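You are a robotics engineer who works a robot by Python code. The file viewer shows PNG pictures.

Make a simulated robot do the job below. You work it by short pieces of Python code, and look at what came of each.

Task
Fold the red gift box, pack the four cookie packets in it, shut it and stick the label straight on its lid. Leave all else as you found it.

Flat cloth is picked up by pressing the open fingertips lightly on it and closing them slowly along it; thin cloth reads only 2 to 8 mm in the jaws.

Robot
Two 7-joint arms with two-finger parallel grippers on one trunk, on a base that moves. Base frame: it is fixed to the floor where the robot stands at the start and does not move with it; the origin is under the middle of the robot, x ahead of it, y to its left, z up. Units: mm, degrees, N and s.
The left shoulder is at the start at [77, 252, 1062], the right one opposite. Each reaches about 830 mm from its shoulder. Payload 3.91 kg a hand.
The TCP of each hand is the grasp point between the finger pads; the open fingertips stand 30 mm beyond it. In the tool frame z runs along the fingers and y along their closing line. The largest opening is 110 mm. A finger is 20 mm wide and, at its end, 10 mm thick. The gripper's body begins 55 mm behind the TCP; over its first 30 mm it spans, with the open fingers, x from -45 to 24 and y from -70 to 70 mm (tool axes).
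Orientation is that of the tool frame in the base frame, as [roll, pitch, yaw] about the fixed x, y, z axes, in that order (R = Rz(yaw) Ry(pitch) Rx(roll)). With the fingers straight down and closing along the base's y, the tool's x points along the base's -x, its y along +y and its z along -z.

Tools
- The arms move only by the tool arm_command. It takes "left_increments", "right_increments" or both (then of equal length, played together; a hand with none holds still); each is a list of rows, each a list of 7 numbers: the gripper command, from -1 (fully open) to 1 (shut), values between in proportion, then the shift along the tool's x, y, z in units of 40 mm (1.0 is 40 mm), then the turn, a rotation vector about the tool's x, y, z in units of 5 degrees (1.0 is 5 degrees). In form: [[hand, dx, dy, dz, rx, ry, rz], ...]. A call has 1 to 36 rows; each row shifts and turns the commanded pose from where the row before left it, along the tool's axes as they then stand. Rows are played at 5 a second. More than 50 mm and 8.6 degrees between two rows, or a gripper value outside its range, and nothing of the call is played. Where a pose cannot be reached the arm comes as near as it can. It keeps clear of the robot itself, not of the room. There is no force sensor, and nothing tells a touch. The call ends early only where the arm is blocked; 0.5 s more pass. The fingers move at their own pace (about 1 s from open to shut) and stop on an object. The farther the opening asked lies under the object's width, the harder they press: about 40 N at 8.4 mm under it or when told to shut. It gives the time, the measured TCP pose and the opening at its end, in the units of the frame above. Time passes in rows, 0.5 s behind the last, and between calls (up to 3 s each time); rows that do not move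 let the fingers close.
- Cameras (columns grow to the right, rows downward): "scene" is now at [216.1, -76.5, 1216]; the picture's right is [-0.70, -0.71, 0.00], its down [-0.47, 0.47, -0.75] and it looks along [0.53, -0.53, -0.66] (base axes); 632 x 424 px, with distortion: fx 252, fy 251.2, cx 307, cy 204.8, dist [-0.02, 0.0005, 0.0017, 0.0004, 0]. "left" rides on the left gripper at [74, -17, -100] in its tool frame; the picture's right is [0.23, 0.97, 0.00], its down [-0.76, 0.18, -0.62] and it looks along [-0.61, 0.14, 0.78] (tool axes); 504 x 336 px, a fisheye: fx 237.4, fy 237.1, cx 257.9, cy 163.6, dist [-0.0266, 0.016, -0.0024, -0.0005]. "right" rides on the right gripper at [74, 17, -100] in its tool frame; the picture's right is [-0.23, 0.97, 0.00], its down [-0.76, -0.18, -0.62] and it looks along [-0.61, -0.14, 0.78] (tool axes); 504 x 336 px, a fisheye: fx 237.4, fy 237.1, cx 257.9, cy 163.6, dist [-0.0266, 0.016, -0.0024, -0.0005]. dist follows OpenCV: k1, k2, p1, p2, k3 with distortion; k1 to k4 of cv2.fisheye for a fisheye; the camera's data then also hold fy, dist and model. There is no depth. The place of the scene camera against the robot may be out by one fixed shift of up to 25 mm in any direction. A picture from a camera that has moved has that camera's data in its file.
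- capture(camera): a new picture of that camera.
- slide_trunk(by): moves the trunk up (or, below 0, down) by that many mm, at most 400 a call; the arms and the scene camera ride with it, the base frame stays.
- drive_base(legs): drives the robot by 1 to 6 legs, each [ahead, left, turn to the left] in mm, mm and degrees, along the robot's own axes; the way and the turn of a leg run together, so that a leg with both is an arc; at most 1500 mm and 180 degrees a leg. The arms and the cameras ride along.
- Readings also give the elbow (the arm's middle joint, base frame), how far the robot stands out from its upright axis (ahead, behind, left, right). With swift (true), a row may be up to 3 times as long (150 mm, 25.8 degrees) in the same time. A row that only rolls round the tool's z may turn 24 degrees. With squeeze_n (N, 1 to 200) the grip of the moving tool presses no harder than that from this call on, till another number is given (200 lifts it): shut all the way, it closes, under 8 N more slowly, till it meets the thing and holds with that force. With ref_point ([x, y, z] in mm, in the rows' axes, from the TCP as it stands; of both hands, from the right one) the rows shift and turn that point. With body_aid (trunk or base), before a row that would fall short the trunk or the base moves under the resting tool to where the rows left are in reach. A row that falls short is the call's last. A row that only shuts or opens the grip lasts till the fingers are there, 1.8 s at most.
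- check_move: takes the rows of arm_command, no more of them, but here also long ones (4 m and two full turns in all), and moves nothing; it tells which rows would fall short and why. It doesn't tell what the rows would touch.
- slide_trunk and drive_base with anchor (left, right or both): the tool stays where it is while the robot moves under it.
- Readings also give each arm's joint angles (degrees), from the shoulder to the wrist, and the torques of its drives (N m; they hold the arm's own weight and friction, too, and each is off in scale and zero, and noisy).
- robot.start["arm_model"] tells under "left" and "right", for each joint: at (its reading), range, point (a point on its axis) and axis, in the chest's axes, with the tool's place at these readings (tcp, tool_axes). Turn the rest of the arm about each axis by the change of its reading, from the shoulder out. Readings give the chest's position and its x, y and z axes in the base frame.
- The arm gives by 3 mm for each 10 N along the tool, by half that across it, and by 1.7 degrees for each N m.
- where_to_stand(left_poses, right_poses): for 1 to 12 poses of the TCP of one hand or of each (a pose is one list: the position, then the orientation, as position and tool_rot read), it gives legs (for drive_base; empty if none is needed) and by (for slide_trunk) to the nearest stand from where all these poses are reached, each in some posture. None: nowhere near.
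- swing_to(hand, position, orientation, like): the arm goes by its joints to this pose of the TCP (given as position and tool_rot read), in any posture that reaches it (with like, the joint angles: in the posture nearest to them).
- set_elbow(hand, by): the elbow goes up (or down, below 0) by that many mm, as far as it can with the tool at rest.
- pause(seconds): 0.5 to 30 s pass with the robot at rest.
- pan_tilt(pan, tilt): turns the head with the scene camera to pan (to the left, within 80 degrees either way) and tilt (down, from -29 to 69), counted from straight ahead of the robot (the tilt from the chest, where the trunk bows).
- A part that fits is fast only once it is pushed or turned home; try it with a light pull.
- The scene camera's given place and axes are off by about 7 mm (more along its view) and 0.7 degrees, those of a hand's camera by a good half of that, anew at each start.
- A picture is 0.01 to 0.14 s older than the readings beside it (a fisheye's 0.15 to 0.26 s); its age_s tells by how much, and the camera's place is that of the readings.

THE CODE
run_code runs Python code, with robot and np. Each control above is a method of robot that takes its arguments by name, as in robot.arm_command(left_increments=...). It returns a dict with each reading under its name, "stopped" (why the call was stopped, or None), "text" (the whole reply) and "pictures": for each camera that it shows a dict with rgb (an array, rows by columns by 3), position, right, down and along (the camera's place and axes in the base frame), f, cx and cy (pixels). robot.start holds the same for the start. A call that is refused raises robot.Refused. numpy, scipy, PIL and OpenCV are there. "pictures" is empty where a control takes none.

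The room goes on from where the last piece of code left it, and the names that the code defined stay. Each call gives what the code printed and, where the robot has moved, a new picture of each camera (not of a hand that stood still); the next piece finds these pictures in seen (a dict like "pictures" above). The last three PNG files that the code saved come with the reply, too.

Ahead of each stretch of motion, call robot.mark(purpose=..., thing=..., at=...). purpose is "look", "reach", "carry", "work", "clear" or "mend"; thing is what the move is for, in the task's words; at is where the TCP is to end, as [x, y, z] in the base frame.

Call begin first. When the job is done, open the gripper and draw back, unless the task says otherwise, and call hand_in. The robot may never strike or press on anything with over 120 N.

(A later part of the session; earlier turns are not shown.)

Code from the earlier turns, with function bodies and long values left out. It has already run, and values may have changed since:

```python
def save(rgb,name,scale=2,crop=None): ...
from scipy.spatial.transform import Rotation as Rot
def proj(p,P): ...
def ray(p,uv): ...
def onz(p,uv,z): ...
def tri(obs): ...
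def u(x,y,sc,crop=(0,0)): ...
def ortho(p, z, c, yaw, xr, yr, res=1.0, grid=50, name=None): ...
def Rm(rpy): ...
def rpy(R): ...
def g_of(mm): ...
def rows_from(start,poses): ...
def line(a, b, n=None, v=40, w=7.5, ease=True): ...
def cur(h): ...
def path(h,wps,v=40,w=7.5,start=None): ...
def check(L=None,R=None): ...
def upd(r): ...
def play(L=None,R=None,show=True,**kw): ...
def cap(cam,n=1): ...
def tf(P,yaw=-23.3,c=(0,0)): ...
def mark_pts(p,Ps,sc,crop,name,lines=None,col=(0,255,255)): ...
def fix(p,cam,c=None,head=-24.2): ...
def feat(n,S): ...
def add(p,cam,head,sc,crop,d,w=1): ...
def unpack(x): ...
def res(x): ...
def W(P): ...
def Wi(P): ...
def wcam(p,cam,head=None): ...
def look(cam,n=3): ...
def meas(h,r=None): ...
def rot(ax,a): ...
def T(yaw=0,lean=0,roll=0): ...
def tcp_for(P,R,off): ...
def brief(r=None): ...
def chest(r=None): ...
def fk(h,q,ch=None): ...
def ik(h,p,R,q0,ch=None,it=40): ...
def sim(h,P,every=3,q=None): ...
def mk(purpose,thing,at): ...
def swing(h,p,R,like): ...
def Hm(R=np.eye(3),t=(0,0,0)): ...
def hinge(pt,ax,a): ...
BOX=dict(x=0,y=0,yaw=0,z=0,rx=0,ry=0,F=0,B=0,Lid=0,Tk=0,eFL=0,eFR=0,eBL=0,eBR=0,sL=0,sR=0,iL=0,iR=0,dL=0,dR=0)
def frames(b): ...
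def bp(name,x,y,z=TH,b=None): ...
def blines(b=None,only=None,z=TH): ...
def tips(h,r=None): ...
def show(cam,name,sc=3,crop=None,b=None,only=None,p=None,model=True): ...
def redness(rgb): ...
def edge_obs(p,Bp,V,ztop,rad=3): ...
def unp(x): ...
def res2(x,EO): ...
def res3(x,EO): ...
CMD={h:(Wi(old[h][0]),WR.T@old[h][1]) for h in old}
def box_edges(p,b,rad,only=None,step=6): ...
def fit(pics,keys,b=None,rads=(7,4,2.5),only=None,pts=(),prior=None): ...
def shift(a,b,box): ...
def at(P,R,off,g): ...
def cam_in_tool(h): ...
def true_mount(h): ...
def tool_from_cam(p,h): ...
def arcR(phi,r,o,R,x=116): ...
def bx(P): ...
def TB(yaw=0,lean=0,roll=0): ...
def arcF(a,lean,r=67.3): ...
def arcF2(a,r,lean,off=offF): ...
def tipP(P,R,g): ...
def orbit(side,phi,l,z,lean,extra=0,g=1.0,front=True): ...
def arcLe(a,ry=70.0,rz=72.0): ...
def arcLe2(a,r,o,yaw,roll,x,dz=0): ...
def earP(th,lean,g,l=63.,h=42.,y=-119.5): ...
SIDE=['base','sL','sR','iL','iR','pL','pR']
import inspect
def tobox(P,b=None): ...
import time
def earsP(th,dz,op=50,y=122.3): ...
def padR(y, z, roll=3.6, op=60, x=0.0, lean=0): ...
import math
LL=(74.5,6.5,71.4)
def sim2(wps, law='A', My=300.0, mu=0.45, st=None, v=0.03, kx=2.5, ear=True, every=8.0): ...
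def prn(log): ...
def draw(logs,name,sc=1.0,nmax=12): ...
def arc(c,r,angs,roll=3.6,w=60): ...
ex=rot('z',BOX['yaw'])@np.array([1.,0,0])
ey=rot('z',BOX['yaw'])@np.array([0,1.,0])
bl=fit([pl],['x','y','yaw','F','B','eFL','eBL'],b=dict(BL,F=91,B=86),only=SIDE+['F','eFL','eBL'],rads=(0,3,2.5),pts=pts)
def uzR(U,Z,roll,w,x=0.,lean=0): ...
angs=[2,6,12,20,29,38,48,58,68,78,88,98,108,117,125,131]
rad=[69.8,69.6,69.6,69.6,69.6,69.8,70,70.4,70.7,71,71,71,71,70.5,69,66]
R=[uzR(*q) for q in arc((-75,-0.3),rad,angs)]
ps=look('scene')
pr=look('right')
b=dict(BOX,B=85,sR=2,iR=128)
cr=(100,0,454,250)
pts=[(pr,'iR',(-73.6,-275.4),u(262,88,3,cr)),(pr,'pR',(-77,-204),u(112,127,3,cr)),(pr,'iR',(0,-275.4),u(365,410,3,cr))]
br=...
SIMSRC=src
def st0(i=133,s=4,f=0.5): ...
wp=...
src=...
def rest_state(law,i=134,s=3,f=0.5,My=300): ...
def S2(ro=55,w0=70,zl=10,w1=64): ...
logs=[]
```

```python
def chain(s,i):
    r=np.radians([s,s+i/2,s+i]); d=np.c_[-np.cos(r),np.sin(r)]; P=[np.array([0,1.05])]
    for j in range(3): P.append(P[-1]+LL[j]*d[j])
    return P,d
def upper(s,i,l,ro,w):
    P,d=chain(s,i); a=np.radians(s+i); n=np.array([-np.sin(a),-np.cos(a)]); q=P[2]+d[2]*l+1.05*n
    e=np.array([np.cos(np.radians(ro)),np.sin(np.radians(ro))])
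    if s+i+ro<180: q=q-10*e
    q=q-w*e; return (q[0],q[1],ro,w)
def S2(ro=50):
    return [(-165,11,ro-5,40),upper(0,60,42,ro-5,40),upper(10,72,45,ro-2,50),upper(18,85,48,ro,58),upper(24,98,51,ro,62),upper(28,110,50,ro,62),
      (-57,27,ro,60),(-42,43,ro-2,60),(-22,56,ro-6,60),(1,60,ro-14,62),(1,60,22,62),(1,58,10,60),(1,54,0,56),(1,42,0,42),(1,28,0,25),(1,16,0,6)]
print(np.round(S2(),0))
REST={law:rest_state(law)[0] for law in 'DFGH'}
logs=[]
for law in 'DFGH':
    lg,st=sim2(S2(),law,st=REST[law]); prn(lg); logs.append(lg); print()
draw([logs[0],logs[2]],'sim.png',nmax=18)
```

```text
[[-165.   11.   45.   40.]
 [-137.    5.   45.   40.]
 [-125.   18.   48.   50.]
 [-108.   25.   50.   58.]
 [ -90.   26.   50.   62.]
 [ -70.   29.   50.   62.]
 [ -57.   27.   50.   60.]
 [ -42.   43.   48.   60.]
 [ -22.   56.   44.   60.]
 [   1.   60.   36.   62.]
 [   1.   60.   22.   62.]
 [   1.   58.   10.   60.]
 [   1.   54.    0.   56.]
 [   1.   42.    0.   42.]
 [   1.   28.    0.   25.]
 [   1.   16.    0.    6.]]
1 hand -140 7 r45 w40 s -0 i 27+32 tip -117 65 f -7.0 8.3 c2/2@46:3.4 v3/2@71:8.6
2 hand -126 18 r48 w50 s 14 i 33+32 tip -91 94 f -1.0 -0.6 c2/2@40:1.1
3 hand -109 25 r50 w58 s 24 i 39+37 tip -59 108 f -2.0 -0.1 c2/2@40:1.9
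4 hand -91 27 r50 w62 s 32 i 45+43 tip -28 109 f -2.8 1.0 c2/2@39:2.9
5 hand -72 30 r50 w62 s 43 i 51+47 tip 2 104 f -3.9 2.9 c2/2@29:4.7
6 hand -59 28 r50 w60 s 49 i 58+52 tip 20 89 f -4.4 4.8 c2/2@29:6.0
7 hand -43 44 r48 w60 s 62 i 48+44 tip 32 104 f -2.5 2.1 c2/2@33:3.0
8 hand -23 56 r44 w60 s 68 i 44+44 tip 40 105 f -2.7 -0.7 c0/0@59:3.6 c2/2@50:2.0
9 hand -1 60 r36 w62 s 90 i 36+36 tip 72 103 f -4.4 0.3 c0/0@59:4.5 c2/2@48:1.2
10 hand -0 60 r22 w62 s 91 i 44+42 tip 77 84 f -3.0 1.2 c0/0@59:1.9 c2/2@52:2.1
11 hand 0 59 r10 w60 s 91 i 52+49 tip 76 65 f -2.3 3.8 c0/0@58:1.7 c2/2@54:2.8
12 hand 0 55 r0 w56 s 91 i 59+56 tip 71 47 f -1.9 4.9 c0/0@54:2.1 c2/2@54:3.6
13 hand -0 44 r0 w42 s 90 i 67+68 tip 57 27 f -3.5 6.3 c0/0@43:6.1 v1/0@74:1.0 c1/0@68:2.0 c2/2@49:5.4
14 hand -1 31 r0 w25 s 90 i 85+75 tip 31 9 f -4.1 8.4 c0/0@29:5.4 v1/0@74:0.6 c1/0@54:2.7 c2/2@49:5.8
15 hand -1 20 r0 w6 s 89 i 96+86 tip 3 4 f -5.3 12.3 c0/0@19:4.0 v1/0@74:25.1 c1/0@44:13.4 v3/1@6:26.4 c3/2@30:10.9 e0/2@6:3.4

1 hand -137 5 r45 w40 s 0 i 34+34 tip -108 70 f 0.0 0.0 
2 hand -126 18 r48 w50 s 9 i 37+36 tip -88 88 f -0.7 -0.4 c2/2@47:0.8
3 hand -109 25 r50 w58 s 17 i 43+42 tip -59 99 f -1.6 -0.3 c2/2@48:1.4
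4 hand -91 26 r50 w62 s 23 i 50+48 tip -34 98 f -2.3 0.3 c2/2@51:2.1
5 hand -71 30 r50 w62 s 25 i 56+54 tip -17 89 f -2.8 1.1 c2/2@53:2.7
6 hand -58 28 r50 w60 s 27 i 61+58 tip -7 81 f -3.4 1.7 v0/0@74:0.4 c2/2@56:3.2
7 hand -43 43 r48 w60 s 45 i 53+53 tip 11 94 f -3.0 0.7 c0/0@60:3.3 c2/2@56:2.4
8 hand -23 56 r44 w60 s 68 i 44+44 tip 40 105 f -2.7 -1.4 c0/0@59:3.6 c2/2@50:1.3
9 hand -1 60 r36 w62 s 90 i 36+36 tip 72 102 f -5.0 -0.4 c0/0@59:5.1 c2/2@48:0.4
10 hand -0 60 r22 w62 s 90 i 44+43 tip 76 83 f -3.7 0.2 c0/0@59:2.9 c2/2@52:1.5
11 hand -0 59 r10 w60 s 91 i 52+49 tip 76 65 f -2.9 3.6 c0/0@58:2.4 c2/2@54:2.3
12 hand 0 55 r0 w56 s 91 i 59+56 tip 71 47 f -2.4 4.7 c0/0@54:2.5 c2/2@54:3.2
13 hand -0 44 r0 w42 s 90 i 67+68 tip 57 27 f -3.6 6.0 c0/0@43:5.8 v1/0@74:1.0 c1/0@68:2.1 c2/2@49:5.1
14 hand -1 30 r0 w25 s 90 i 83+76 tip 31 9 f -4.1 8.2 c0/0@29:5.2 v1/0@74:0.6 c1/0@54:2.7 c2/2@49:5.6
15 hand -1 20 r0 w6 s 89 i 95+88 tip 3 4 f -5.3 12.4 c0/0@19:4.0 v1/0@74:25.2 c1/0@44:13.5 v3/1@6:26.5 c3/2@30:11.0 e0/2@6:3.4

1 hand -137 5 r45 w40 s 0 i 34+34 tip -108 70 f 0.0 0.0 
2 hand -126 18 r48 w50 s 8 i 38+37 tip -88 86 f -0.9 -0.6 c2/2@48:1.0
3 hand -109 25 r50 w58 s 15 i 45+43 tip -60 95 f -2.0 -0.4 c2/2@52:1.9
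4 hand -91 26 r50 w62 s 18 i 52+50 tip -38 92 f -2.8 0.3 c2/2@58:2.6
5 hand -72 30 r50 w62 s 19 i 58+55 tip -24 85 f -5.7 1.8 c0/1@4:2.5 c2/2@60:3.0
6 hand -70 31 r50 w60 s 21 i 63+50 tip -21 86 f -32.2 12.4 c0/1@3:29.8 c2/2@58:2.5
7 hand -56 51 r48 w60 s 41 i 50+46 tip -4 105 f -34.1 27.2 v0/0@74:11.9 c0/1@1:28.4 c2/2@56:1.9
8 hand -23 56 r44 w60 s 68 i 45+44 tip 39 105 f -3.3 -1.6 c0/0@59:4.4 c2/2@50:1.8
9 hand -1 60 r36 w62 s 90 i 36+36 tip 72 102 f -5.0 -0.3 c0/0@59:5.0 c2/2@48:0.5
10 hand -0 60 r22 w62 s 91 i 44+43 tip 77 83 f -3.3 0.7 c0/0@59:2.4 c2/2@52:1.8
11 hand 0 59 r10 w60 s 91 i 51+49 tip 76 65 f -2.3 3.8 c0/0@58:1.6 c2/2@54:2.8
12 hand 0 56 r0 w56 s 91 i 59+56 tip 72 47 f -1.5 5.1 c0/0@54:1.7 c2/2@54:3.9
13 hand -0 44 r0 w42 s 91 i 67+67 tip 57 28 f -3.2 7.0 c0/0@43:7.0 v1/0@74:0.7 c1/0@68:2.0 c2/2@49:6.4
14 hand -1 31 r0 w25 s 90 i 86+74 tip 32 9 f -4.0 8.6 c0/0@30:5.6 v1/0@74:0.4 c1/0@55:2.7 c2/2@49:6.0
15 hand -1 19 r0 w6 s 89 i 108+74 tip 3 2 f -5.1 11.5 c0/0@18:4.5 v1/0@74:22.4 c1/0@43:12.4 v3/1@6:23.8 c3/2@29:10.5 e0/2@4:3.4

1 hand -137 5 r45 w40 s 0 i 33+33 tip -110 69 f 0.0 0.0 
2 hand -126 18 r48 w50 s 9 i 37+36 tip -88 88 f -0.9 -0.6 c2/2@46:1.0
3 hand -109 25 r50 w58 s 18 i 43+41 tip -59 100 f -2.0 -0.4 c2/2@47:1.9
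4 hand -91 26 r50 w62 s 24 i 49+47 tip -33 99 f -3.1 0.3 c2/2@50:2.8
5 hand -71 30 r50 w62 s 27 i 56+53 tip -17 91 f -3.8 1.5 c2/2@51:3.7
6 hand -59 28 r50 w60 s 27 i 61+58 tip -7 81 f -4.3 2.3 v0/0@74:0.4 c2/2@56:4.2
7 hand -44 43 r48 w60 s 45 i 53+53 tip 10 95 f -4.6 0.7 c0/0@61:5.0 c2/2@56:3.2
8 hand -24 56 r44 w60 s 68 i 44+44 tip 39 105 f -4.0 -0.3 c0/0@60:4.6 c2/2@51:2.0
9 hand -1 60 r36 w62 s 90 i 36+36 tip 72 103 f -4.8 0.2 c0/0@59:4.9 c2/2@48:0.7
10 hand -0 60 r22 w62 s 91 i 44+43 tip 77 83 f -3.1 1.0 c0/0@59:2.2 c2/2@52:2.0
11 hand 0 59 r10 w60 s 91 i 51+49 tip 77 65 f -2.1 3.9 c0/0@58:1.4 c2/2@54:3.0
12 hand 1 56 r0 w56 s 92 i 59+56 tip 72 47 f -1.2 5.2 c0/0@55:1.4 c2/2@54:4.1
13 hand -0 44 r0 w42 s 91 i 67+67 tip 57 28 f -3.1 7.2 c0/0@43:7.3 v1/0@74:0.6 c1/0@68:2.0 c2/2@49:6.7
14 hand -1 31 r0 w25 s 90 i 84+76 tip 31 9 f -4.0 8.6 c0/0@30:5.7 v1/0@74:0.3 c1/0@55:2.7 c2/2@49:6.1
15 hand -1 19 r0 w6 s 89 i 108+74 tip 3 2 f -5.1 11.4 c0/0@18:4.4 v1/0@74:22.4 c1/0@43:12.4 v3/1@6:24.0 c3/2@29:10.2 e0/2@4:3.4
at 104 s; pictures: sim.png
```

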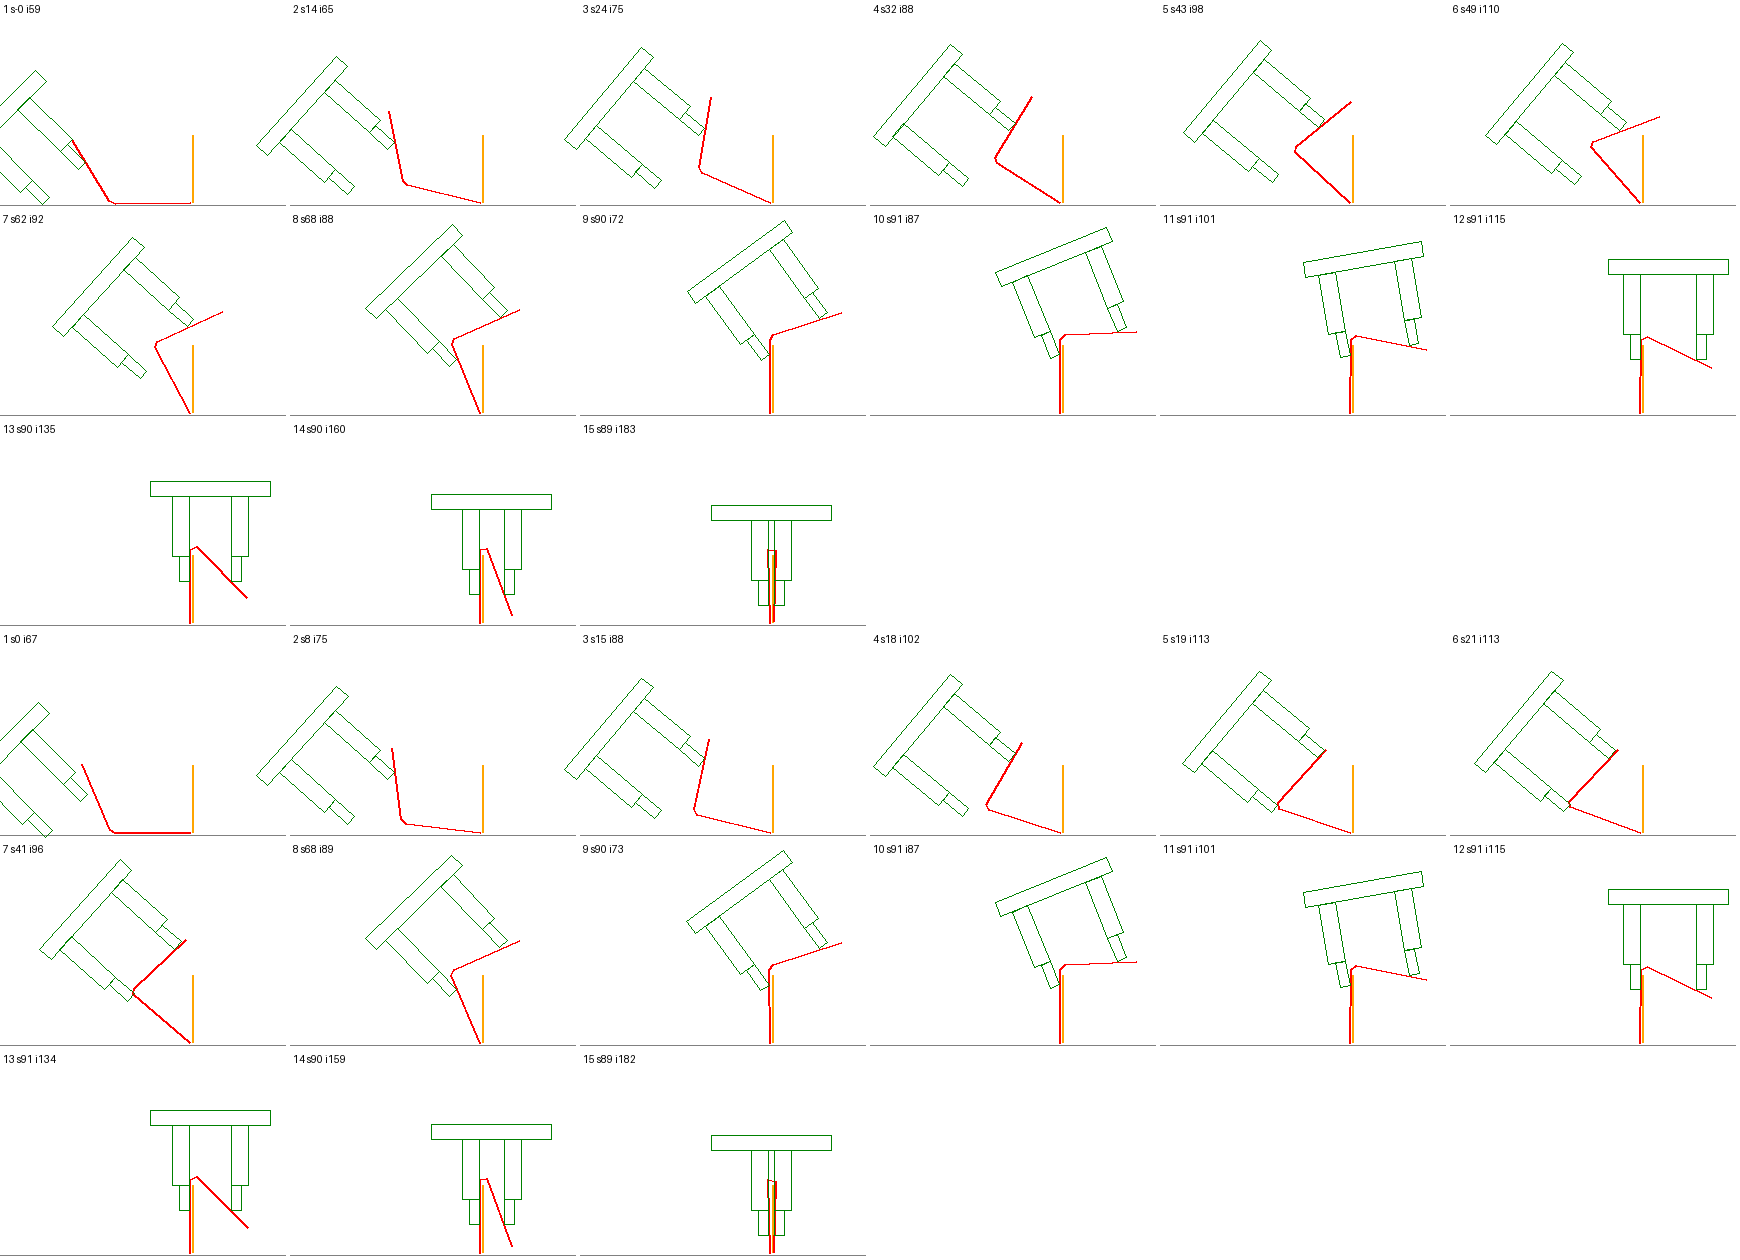

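```python
pL,RL,gL=cur('left'); tipc=pL+RL@np.array([0,0,30.])
Rn=Rot.from_rotvec(np.radians(3)*ey).as_matrix()@RL
Ln=at(tipc-4.2*ex-1*ey+[0,0,3.0],Rn,[0,0,30],g_of(44))
L=line((pL,RL,gL),Ln,n=3); L=[(p,R_,Ln[2]) for p,R_,g in L]
R=[uzR(*q) for q in arc((-75,-0.3),[68,70,71,70,68],[118,103,88,72,58])]+[uzR(-130,70,6,60),uzR(-150,80,13,54),uzR(-168,76,20,48)]
print(check(L,R)['text'])
mk('reach','red gift box: right side wall',R[-1][0])
r=play(L,R)
ps=look('scene'); pr=look('right'); pl=look('left')
b=dict(BOX,B=87,sR=0,iR=58)
show('right','r.png',sc=3,p=pr,b=b,crop=(150,0,504,250)); show('scene','s.png',sc=4,p=ps,b=dict(b,x=-82.1,y=-3.8),crop=(320,170,580,350))
show('left','l.png',sc=3,p=pl,b=dict(bl,B=88),crop=(60,0,460,230),only=SIDE+['F','B','eFL','eBL'])
```

```text
every row is in reach
["left joints allow a turn about the tool's z of: [150.0, -190.0]", "right joints allow a turn about the tool's z of: [290.0, -50.0]"]
left pos [-67.5 115.9  96.6] open 41.6 err [-1.1  0.3  9.1] [-0.1 -0.6  0.3] J [124.1, 34.0, -83.0, 111.0, -82.7, 97.8, -17.2] elb [-144.  409.  248.] tq [9.14, 0.37, 1.04, -0.62, -0.67, -0.42, -0.14]
right pos [-120.7 -276.2  112.2] open 48.1 err [ 0.4  1.5 -0.2] [-0.  -0.1  0.1] J [128.5, 73.1, -86.1, 125.8, -72.0, 80.1, -121.2] elb [-342. -562.  248.] tq [10.85, -0.8, 7.3, -1.05, 0.11, -0.41, 0.0]
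at 106 s; pictures: scene, right, left, r.png, s.png, l.png
```

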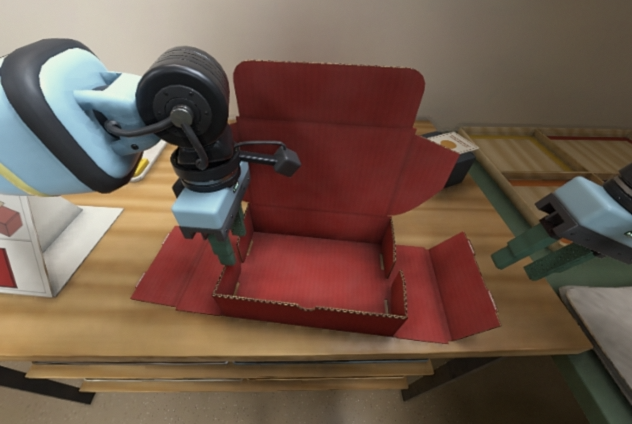

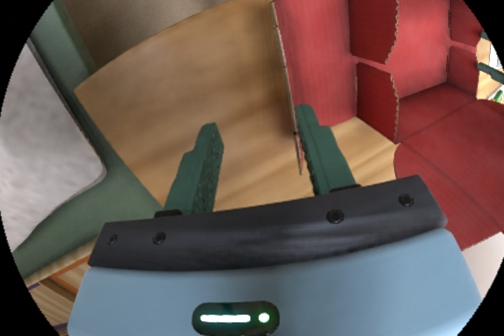

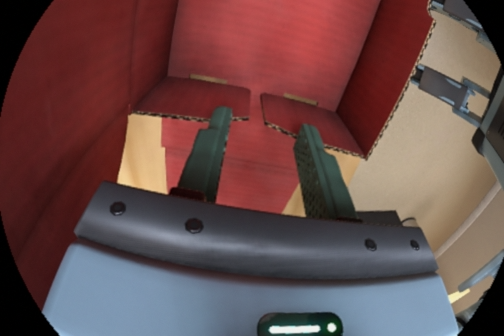

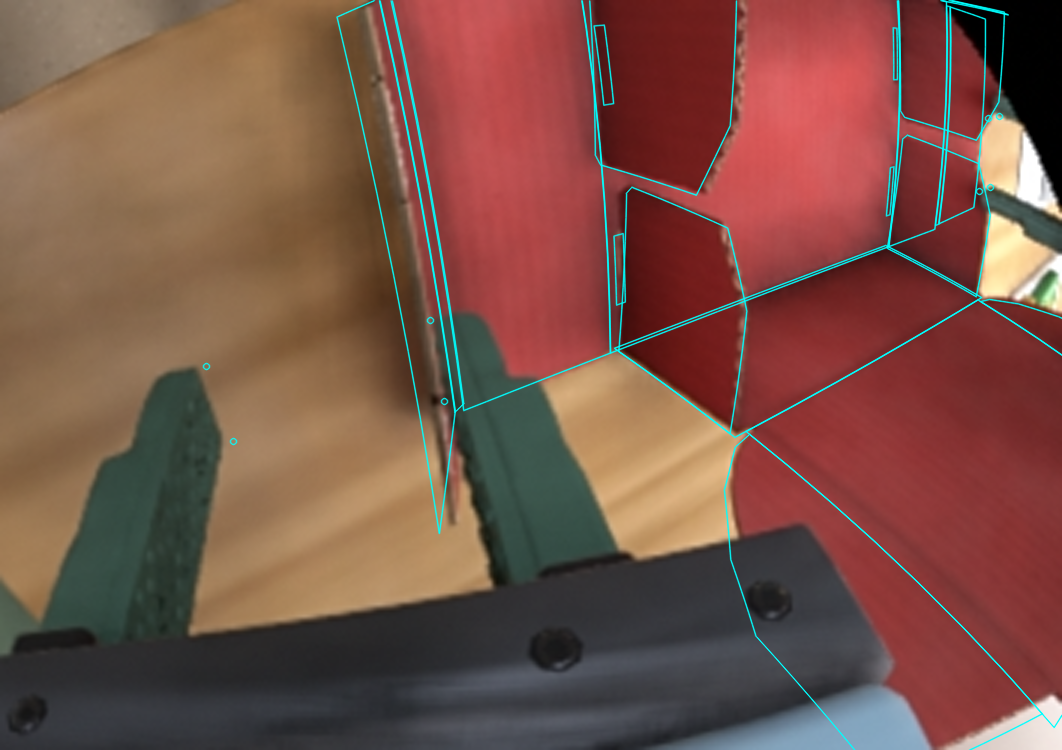

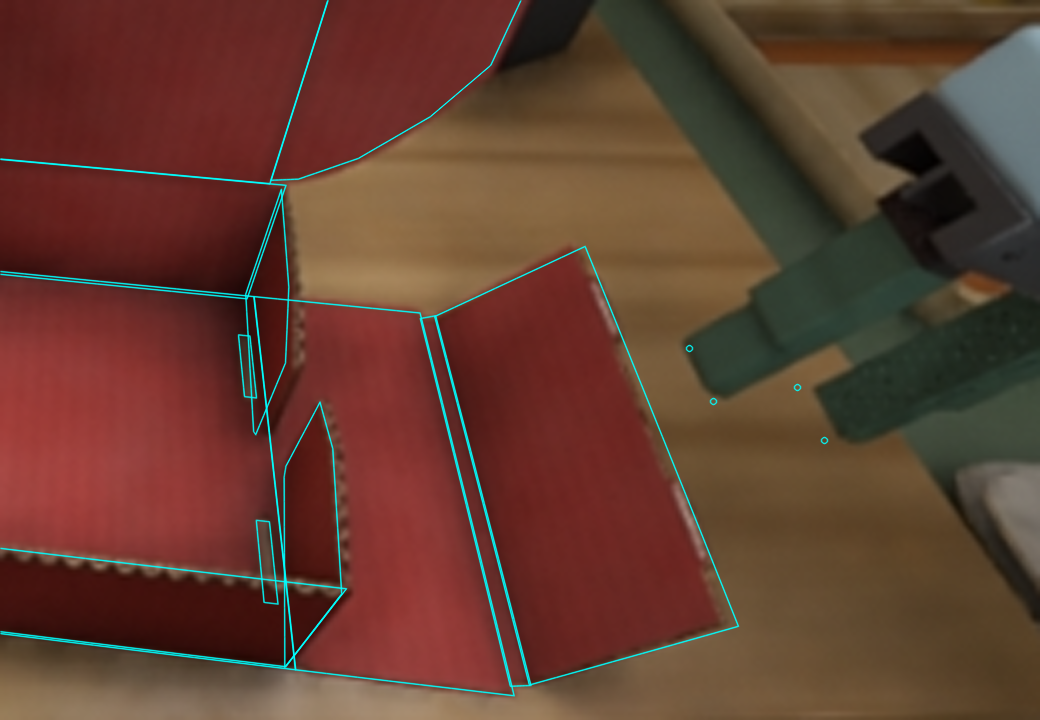

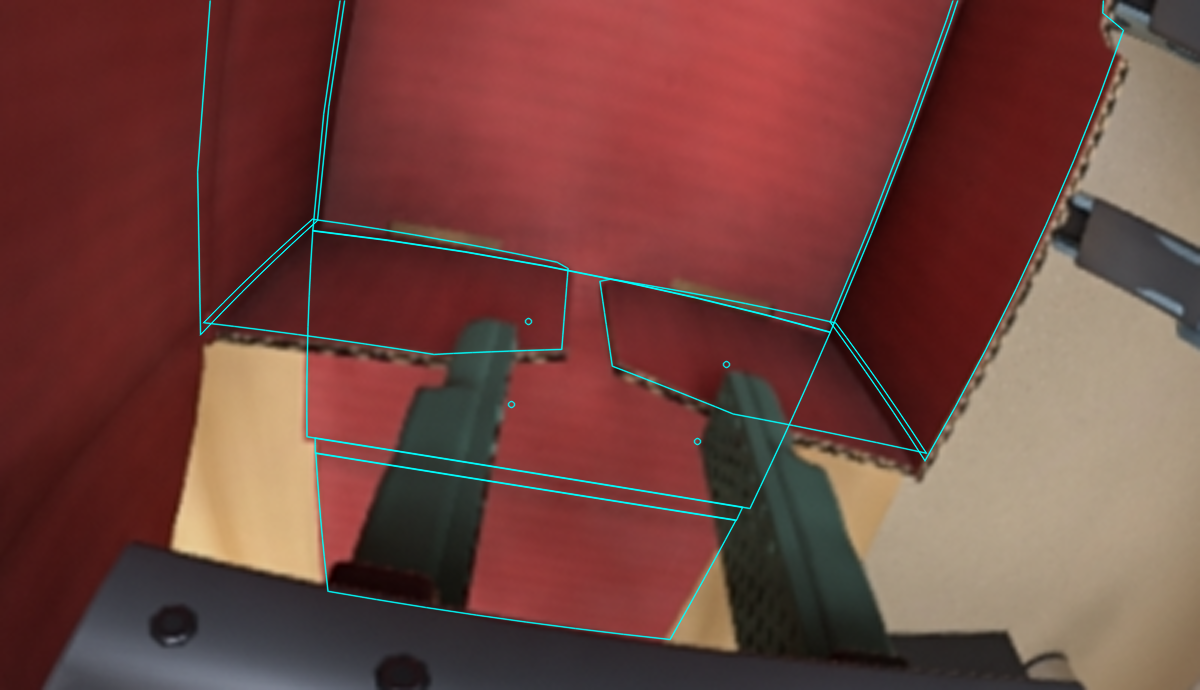

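```python
bs=fit([ps],['x','y','yaw','iR','B','Lid'],b=dict(b,x=-82.1,y=-3.8,iR=62,B=89),only=SIDE+['Lid','Tk','dR'],rads=(5,3,2.5),prior={'B':1})
br=fit([pr],['x','y','iR','eFR','eBR'],b=dict(b,iR=63,B=89),only=SIDE+['eFR','eBR'],rads=(4,3,2.5),prior={'x':2,'y':2})
print(tool_from_cam(pr,'right')[0],meas('right')[0],CMD['right'][0])
def S2(ro=50,l0=32):
    return [(-160,12,ro-8,28),upper(0,63,l0+2,ro-8,28),upper(10,72,l0+2,ro-4,38),upper(19,84,l0+5,ro-1,50),upper(26,97,l0+9,ro,59),upper(30,108,l0+12,ro,62),
      (-55,27,ro,60),(-41,43,ro-2,60),(-22,56,ro-6,60),(1,60,ro-14,62),(1,60,22,62),(1,58,10,60),(1,54,0,56),(1,42,0,42),(1,28,0,25),(1,16,0,8)]
def summ(lg):
    ls=[float(x.split('@')[1].split(':')[0]) for e in lg for x in e['info'] if x.startswith('c2/2')]
    fm=max(math.hypot(*e['f']) for e in lg if e['k']<14); ea=[x for e in lg if e['k']<14 for x in e['info'] if x[0] in 'eE']
    cap_=[(round(e['s']),round(e['P'][1][1]-e['hand'][1])) for e in lg if e['hand'][0]>e['P'][1][0]-2][0]
    return 'end s%.0f i%.0f  l %.0f..%.0f  fmax %.1f ear %s capture(s,gap) %s'%(lg[-1]['s'],lg[-1]['i1']+lg[-1]['i2'],min(ls),max(ls),fm,ea[:2],cap_)
for ro,l0 in[(50,32),(45,32),(45,24),(40,24)]:
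    print(ro,l0,np.round(S2(ro,l0)[:7]).tolist())
    for law,mu in[('F',.3),('F',.45),('G',.3),('G',.45),('H',.7)]:
        lg,st=sim2(S2(ro,l0),law,mu=mu,st=REST[law],every=2.); print('  ',law,mu,summ(lg))
```

```text
{'x': (-82.1, 0.1), 'y': (-2.5, 0.2), 'yaw': (-7.7, 0.0), 'iR': (63.1, 0.5), 'B': (86.9, 0.5), 'Lid': (4.4, 0.6)} [231] rms 0.79
{'x': (-91.1, 0.4), 'y': (-6.4, 0.2), 'iR': (141.0, 3.0), 'eFR': (96.0, 1.1), 'eBR': (215.8, 2.6)} [82] rms 1.76
[-119.67 -276.14  112.52] [-120.69 -276.19  112.2 ] [-121.13 -277.73  112.4 ]
50 32 [[-160.0, 12.0, 42.0, 28.0], [-125.0, 9.0, 42.0, 28.0], [-117.0, 18.0, 46.0, 38.0], [-106.0, 22.0, 49.0, 50.0], [-92.0, 22.0, 50.0, 59.0], [-73.0, 27.0, 50.0, 62.0], [-55.0, 27.0, 50.0, 60.0]]
   F 0.3 end s90 i180  l 35..62  fmax 23.1 ear [] capture(s,gap) (21, -1)
   F 0.45 end s90 i180  l 35..57  fmax 7.3 ear [] capture(s,gap) (25, 5)
   G 0.3 end s90 i180  l 35..71  fmax 43.0 ear [] capture(s,gap) (17, -5)
   G 0.45 end s90 i180  l 35..66  fmax 49.2 ear [] capture(s,gap) (19, -2)
   H 0.7 end s90 i180  l 25..55  fmax 10.1 ear [] capture(s,gap) (62, 19)
45 32 [[-160.0, 12.0, 37.0, 28.0], [-127.0, 11.0, 37.0, 28.0], [-120.0, 21.0, 41.0, 38.0], [-109.0, 26.0, 44.0, 50.0], [-96.0, 26.0, 45.0, 59.0], [-77.0, 31.0, 45.0, 62.0], [-55.0, 27.0, 45.0, 60.0]]
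   F 0.3 end s90 i180  l 35..67  fmax 42.3 ear [] capture(s,gap) (20, -3)
   F 0.45 end s90 i180  l 35..60  fmax 7.3 ear [] capture(s,gap) (25, 2)
   G 0.3 end s0 i72  l 35..71  fmax 17.3 ear [] capture(s,gap) (17, -8)
   G 0.45 end s90 i180  l 35..69  fmax 50.4 ear [] capture(s,gap) (19, -5)
   H 0.7 end s90 i180  l 24..55  fmax 10.7 ear [] capture(s,gap) (69, 18)
45 24 [[-160.0, 12.0, 37.0, 28.0], [-123.0, 4.0, 37.0, 28.0], [-119.0, 13.0, 41.0, 38.0], [-111.0, 18.0, 44.0, 50.0], [-100.0, 19.0, 45.0, 59.0], [-83.0, 26.0, 45.0, 62.0], [-55.0, 27.0, 45.0, 60.0]]
   F 0.3 end s90 i180  l 27..62  fmax 41.4 ear [] capture(s,gap) (20, -1)
   F 0.45 end s90 i180  l 26..57  fmax 7.3 ear [] capture(s,gap) (27, 7)
   G 0.3 end s90 i180  l 27..70  fmax 44.4 ear [] capture(s,gap) (16, -6)
   G 0.45 end s90 i180  l 27..65  fmax 51.6 ear [] capture(s,gap) (19, -2)
   H 0.7 end s90 i180  l 15..55  fmax 14.9 ear [] capture(s,gap) (72, 17)
40 24 [[-160.0, 12.0, 32.0, 28.0], [-125.0, 7.0, 32.0, 28.0], [-121.0, 16.0, 36.0, 38.0], [-115.0, 22.0, 39.0, 50.0], [-104.0, 24.0, 40.0, 59.0], [-94.0, 23.0, 40.0, 62.0], [-55.0, 27.0, 40.0, 60.0]]
   F 0.3 end s90 i180  l 26..61  fmax 44.2 ear [] capture(s,gap) (18, -2)
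   F 0.45 end s90 i180  l 17..57  fmax 9.7 ear ['e0/2@64:0.7', 'e0/2@64:1.7'] capture(s,gap) (36, 17)
   G 0.3 end s90 i180  l 27..70  fmax 47.1 ear [] capture(s,gap) (15, -6)
   G 0.45 end s90 i180  l 27..63  fmax 50.7 ear [] capture(s,gap) (18, -3)
   H 0.7 end s90 i180  l 15..55  fmax 24.8 ear ['e0/2@44:0.8', 'e0/2@42:1.1'] capture(s,gap) (78, 16)
at 106 s; pictures: none, as the robot has not moved
```

```python
def rest2(law,target=63):
    # scale the remembered bend so that the rest angle is the measured one
    lo,hi=100,175
    for _ in range(8):
        m=(lo+hi)/2; st,e=rest_state(law,i=m)
        if e['i1']+e['i2']>target: hi=m
        else: lo=m
    return st
REST={law:rest2(law) for law in 'DFGH'}
US=[-128,-112,-96,-82,-68,-56,-42]
def mkw(x):
    x=np.reshape(x,(-1,3)); w=[(U,max(z,9.5+0.0),min(ro,56),min(max(o,12),80)) for U,(z,ro,o) in zip(US,x)]
    return [(-142,w[0][1]+2,w[0][2],w[0][3])]+w+[(-22,56,44,60),(1,60,36,62)]
ENS=[('F',.3,0,0),('G',.35,2,2),('G',.45,-2,-2),('D',.7,0,-2),('F',.6,2,2)]
def score(x,verbose=False):
    wp=mkw(x); sc=0; worst=0
    for law,mu,du,dz in ENS:
        lg,st=sim2([(a+du,b+dz,c,d) for a,b,c,d in wp],law,mu=mu,st=REST[law],every=2.,v=0.06)
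        ls=[float(q.split('@')[1].split(':')[0]) for e in lg for q in e['info'] if q.startswith('c2/2')] or [99]
        fm=max(math.hypot(*e['f']) for e in lg); ea=sum(1 for e in lg for q in e['info'] if q[0] in 'eE')
        g=[e['P'][1][1]-e['hand'][1] for e in lg if e['hand'][0]>e['P'][1][0]-4]; g=g[0] if g else -20
        dmin=min(math.hypot(max(0,3-e['P'][3][0]),max(0,e['P'][3][1]-71)) for e in lg)
        c=max(0,12-g)**2*0.1+max(0,max(ls)-58)**2*0.1+max(0,fm-9)*0.5+ea*0.5+max(0,8-dmin)**2*0.1+(50 if lg[-1]['s']<85 or not any(q.startswith('c2/2') for e in lg[-25:] for q in e['info']) else 0)
        if verbose: print(law,mu,'gap %.0f l %.0f..%.0f f %.0f ear %d dmin %.0f'%(g,min(ls),max(ls),fm,ea,dmin))
        sc+=c
    X=np.array(wp)[1:]; return sc+0.01*np.sum(np.diff(X[:,1:],2,axis=0)**2)+0.05*max(0,X[:,2].max()-48)**2
x=np.array([[10,42,26],[15,46,38],[16,49,52],[15,51,62],[16,51,66],[26,50,63],[43,48,60]],float).ravel()
rng=np.random.default_rng(0); best=score(x,True); t0=time.time(); n=0
while time.time()-t0<100:
    y=x+rng.normal(size=x.size)*2.0*(rng.random(x.size)<0.3); s_=score(y); n+=1
    if s_<best: best,x=s_,y
print(n,best,np.round(mkw(x)).tolist()); score(x,True)
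```

```text
F 0.3 gap 11 l 27..61 f 5 ear 0 dmin 13
G 0.35 gap 6 l 35..61 f 6 ear 0 dmin 14
G 0.45 gap 21 l 25..58 f 10 ear 0 dmin 12
D 0.7 gap 22 l 22..52 f 9 ear 0 dmin 9
F 0.6 gap 20 l 26..52 f 8 ear 0 dmin 16
126 7.962788341044704 [[-142.0, 18.0, 43.0, 26.0], [-128.0, 16.0, 43.0, 26.0], [-112.0, 17.0, 44.0, 40.0], [-96.0, 16.0, 48.0, 51.0], [-82.0, 11.0, 53.0, 63.0], [-68.0, 15.0, 53.0, 64.0], [-56.0, 29.0, 50.0, 60.0], [-42.0, 42.0, 46.0, 57.0], [-22.0, 56.0, 44.0, 60.0], [1.0, 60.0, 36.0, 62.0]]
F 0.3 gap 13 l 28..58 f 6 ear 0 dmin 14
G 0.35 gap 9 l 33..59 f 6 ear 0 dmin 15
G 0.45 gap 19 l 29..57 f 9 ear 0 dmin 14
D 0.7 gap 22 l 27..52 f 8 ear 0 dmin 10
F 0.6 gap 20 l 32..51 f 7 ear 0 dmin 15
at 106 s; pictures: none, as the robot has not moved
```

```python
BOX.update(x=-83.0,y=-1.5,yaw=-7.6,B=88,F=90,iR=63,Lid=3,eFR=84,eBR=90)
A1=[(-173,64,26,42),(-171,47,32,34),(-161,29,38,28),(-143,18,43,26),(-128,14,44.5,26),(-120,15,45,33),(-112,16,46,40),(-104,16,47.5,46),(-96,16,49,52),(-89,15,50.5,58),(-82,14,52,63)]
A2=[(-75,14.5,52,65),(-68,17,52,65),(-62,22,51,65),(-56,29,50,61),(-49,36,48.5,61),(-42,43,47,61),(-32,50.5,45.5,61),(-22,56,44,61),(-11,59,40,61),(0,60,35,61)]
A3=[(1,60,28,61),(1,60,21,61),(1,59,14,61),(1,57,7,61),(1,54,0,56),(1,48,0,49),(1,42,0,42),(1,35,0,34),(1,28,0,25),(1,21,0,16),(1,16,0,8)]
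R=[uzR(*q) for q in A1]
print(check(None,[uzR(*q) for q in A1+A2+A3])['text'])
sim('right',[uzR(*q) for q in A1+A2+A3],every=3)
```

```text
every row is in reach
0 [ 125.   78.  -86.  125.  -69.   75. -128.] err 0 0 elb [-367. -570.  239.] wr [-132. -372.  271.]
3 [ 115.   82.  -91.  123.  -60.   55. -146.] err 0 0 elb [-392. -575.  221.] wr [-137. -404.  188.]
6 [ 115.   78.  -91.  124.  -61.   50. -142.] err 0 0 elb [-371. -571.  217.] wr [-133. -377.  183.]
9 [ 113.   76.  -91.  125.  -59.   46. -142.] err 0 0 elb [-359. -567.  214.] wr [-131. -362.  177.]
12 [ 114.   73.  -91.  126.  -60.   43. -139.] err 0 0 elb [-343. -562.  212.] wr [-129. -343.  178.]
15 [ 118.   69.  -91.  127.  -66.   45. -128.] err 0 0 elb [-321. -553.  221.] wr [-125. -315.  205.]
18 [ 124.   63.  -91.  127.  -71.   49. -116.] err 0 0 elb [-286. -535.  236.] wr [-119. -275.  235.]
21 [ 132.   48.  -95.  124.  -78.   61. -100.] err 0 0 elb [-224. -484.  271.] wr [-109. -198.  269.]
24 [ 138.   34. -100.  118.  -78.   76.  -92.] err 0 0 elb [-179. -416.  308.] wr [ -99. -119.  279.]
27 [ 138.   30. -103.  116.  -79.   80.  -91.] err 0 0 elb [-169. -398.  310.] wr [ -96. -102.  262.]
30 [ 136.   32. -105.  118.  -82.   78.  -91.] err 0 0 elb [-172. -409.  298.] wr [ -98. -114.  241.]
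31 [ 136.   33. -105.  118.  -83.   78.  -91.] err 0 0 elb [-173. -412.  296.] wr [ -99. -118.  236.]
at 106 s; pictures: scene
```

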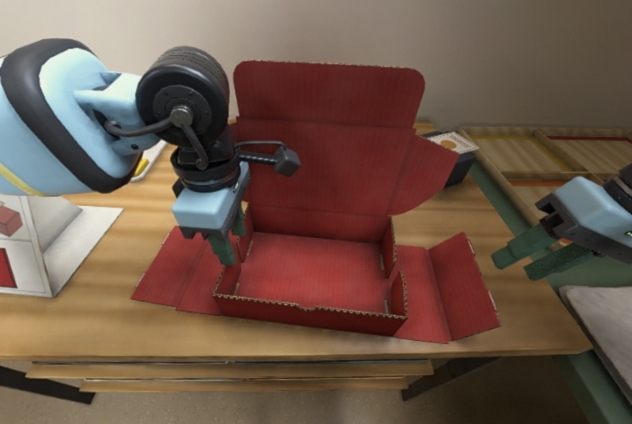

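```python
A1=[(-173,64,26,41),(-171,47,32,34),(-161,29,38,26),(-143,18,43,26),(-128,14,44.5,26),(-120,15,45,33),(-112,16,46,40),(-104,16,47.5,46),(-96,16,49,52),(-89,15,50.5,58),(-82,14,52,64)]
R=[uzR(*q) for q in A1]
mk('work','red gift box: right side wall',R[-1][0])
r=play(None,R)
ps=look('scene'); pr=look('right')
b=dict(BOX,sR=27,iR=105)
show('right','r.png',sc=3,p=pr,b=b,crop=(130,0,484,250)); show('scene','s.png',sc=4,p=ps,b=dict(b,x=-82.1,y=-2.5),crop=(320,170,580,350))
```

```text
["right joints allow a turn about the tool's z of: [330.0, -30.0]"]
left pos [-67.5 115.9  96.6] open 41.6 err [-1.1  0.3  9.1] [-0.1 -0.5  0.3] J [124.7, 34.0, -82.6, 111.0, -82.3, 98.2, -17.1] elb [-142.  409.  246.] tq [9.2, 0.08, 1.89, -0.25, -0.68, -0.58, -0.2]
right pos [-110.7 -208.5   58.2] open 63.3 err [-0.1  0.1  0.5] [-0.2  0.1 -0.2] J [116.5, 75.5, -93.9, 125.6, -57.7, 43.8, -142.3] elb [-349. -563.  215.] tq [11.36, 0.05, 7.78, 0.83, 0.54, -0.67, -0.01]
at 109 s; pictures: scene, right, r.png, s.png
```

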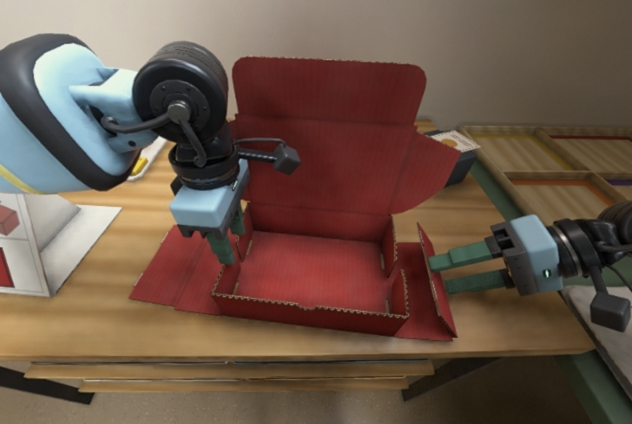

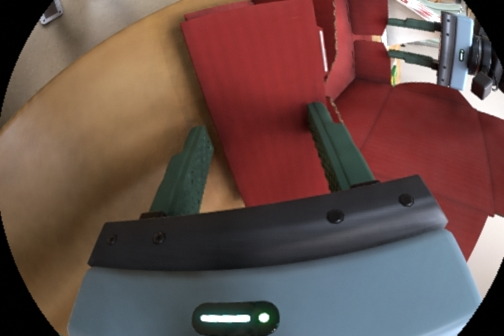

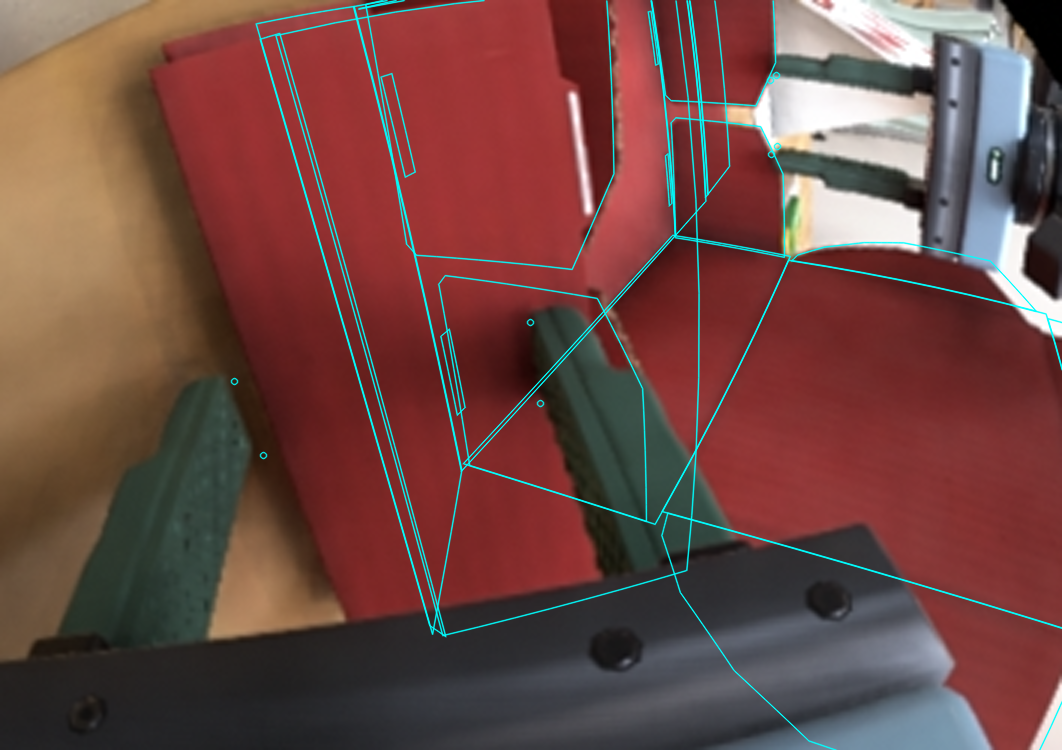

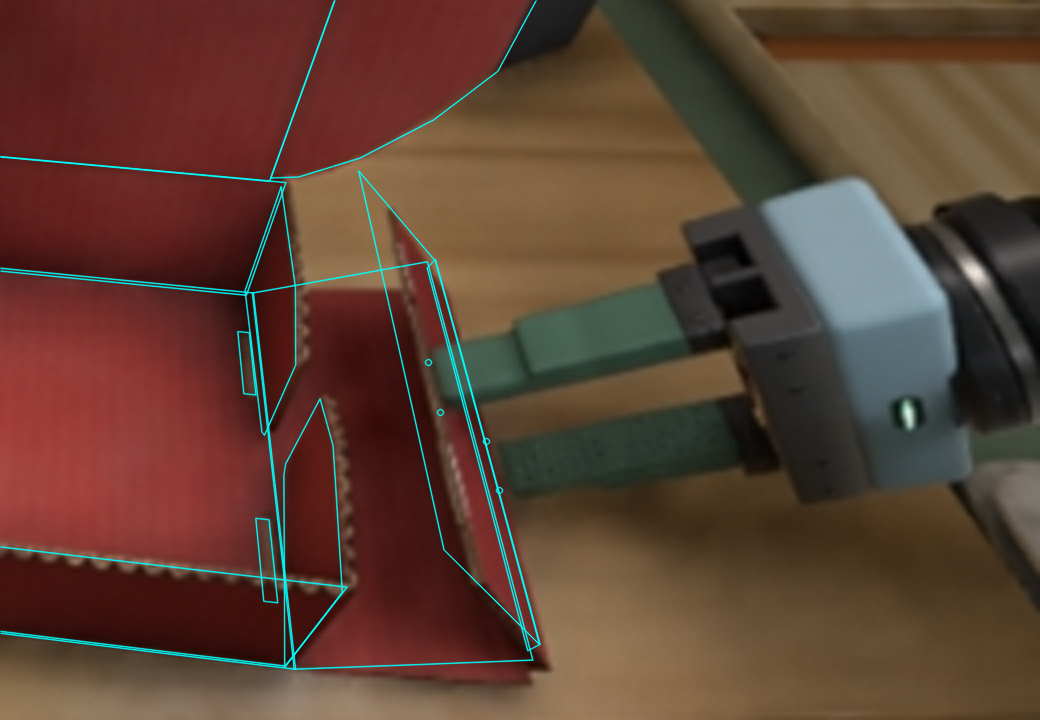

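```python
s_=inspect.getsource(frames).replace("hinge((0,g*197.5,zc),(g,0,0),b['i'+n]/2)","hinge((0,g*197.5,zc),(g,0,0),b['i'+n]/2-b.get('j'+n,0))").replace("hinge((0,g*204,zc),(g,0,0),b['i'+n]/2)","hinge((0,g*204,zc),(g,0,0),b['i'+n]/2+b.get('j'+n,0))")
exec(s_); BOX['jR']=0; BOX['jL']=0
cr=(130,0,484,250); cs=(320,170,580,350)
pts=[(pr,'sR',(-80,-197.5,-1),u(163,44,3,cr)),(pr,'iR',(-76.8,-204,-1),u(150,71,3,cr)),(pr,'iR',(0,-275.4,-1),u(588,270,3,cr)),
     (ps,'sR',(-80,-197.5),u(530,682,4,cs)),(ps,'iR',(-76.8,-204,-1),u(550,668,4,cs)),(ps,'iR',(-73.6,-275.4),u(474,580,4,cs)),(ps,'iR',(73.6,-275.4),u(388,208,4,cs))]
b=fit([ps],['x','y','sR','iR','jR'],b=dict(BOX,x=-82.1,y=-2.5,sR=12,iR=112),only=SIDE,rads=(0,2.5),pts=pts[3:],prior={'x':1,'y':1,'jR':30})
b2=fit([pr],['x','y','sR','iR','jR'],b=dict(b,x=-83,y=-1.5),only=['sR','iR','base'],rads=(0,2.5),pts=pts[:2],prior={'x':1,'y':1,'jR':30})
show('right','r.png',sc=3,p=pr,b=b2,crop=cr,only=['sR','iR','pR','eFR']); show('scene','s.png',sc=4,p=ps,b=b,crop=cs)
def uzof(n,y,b): q=tobox((frames(b)[n]@np.array([0,y,1.05,1]))[:3],b); return np.round([q[1]+123,q[2]],1)
for bb in(b,b2): print(uzof('sR',-197.5,bb),uzof('iR',-204,bb),uzof('iR',-275.4,bb),[np.round(tobox(t,bb)+[0,123,0],1) for t in tips('right')[:2]])
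```

```text
{'x': (-81.9, 0.1), 'y': (-3.0, 0.2), 'sR': (10.3, 0.4), 'iR': (117.3, 0.5), 'jR': (28.5, 6.4)} [162] rms 1.04
{'x': (-85.2, 0.2), 'y': (-4.5, 2.0), 'sR': (16.8, 1.7), 'iR': (99.4, 26.1), 'jR': (69.1, 22.0)} [13] rms 1.37
[-73.3  14.4] [-78.2  18.6] [-34.6  75.2] [array([  8.5, -80.5,  14.8]), array([  8.7, -41.4,  64.5])]
[-71.3  22.5] [-77.8  22.2] [-46.4  86.3] [array([ 11.6, -78.6,  14.8]), array([ 11.8, -39.4,  64.5])]
at 109 s; pictures: r.png, s.png
```

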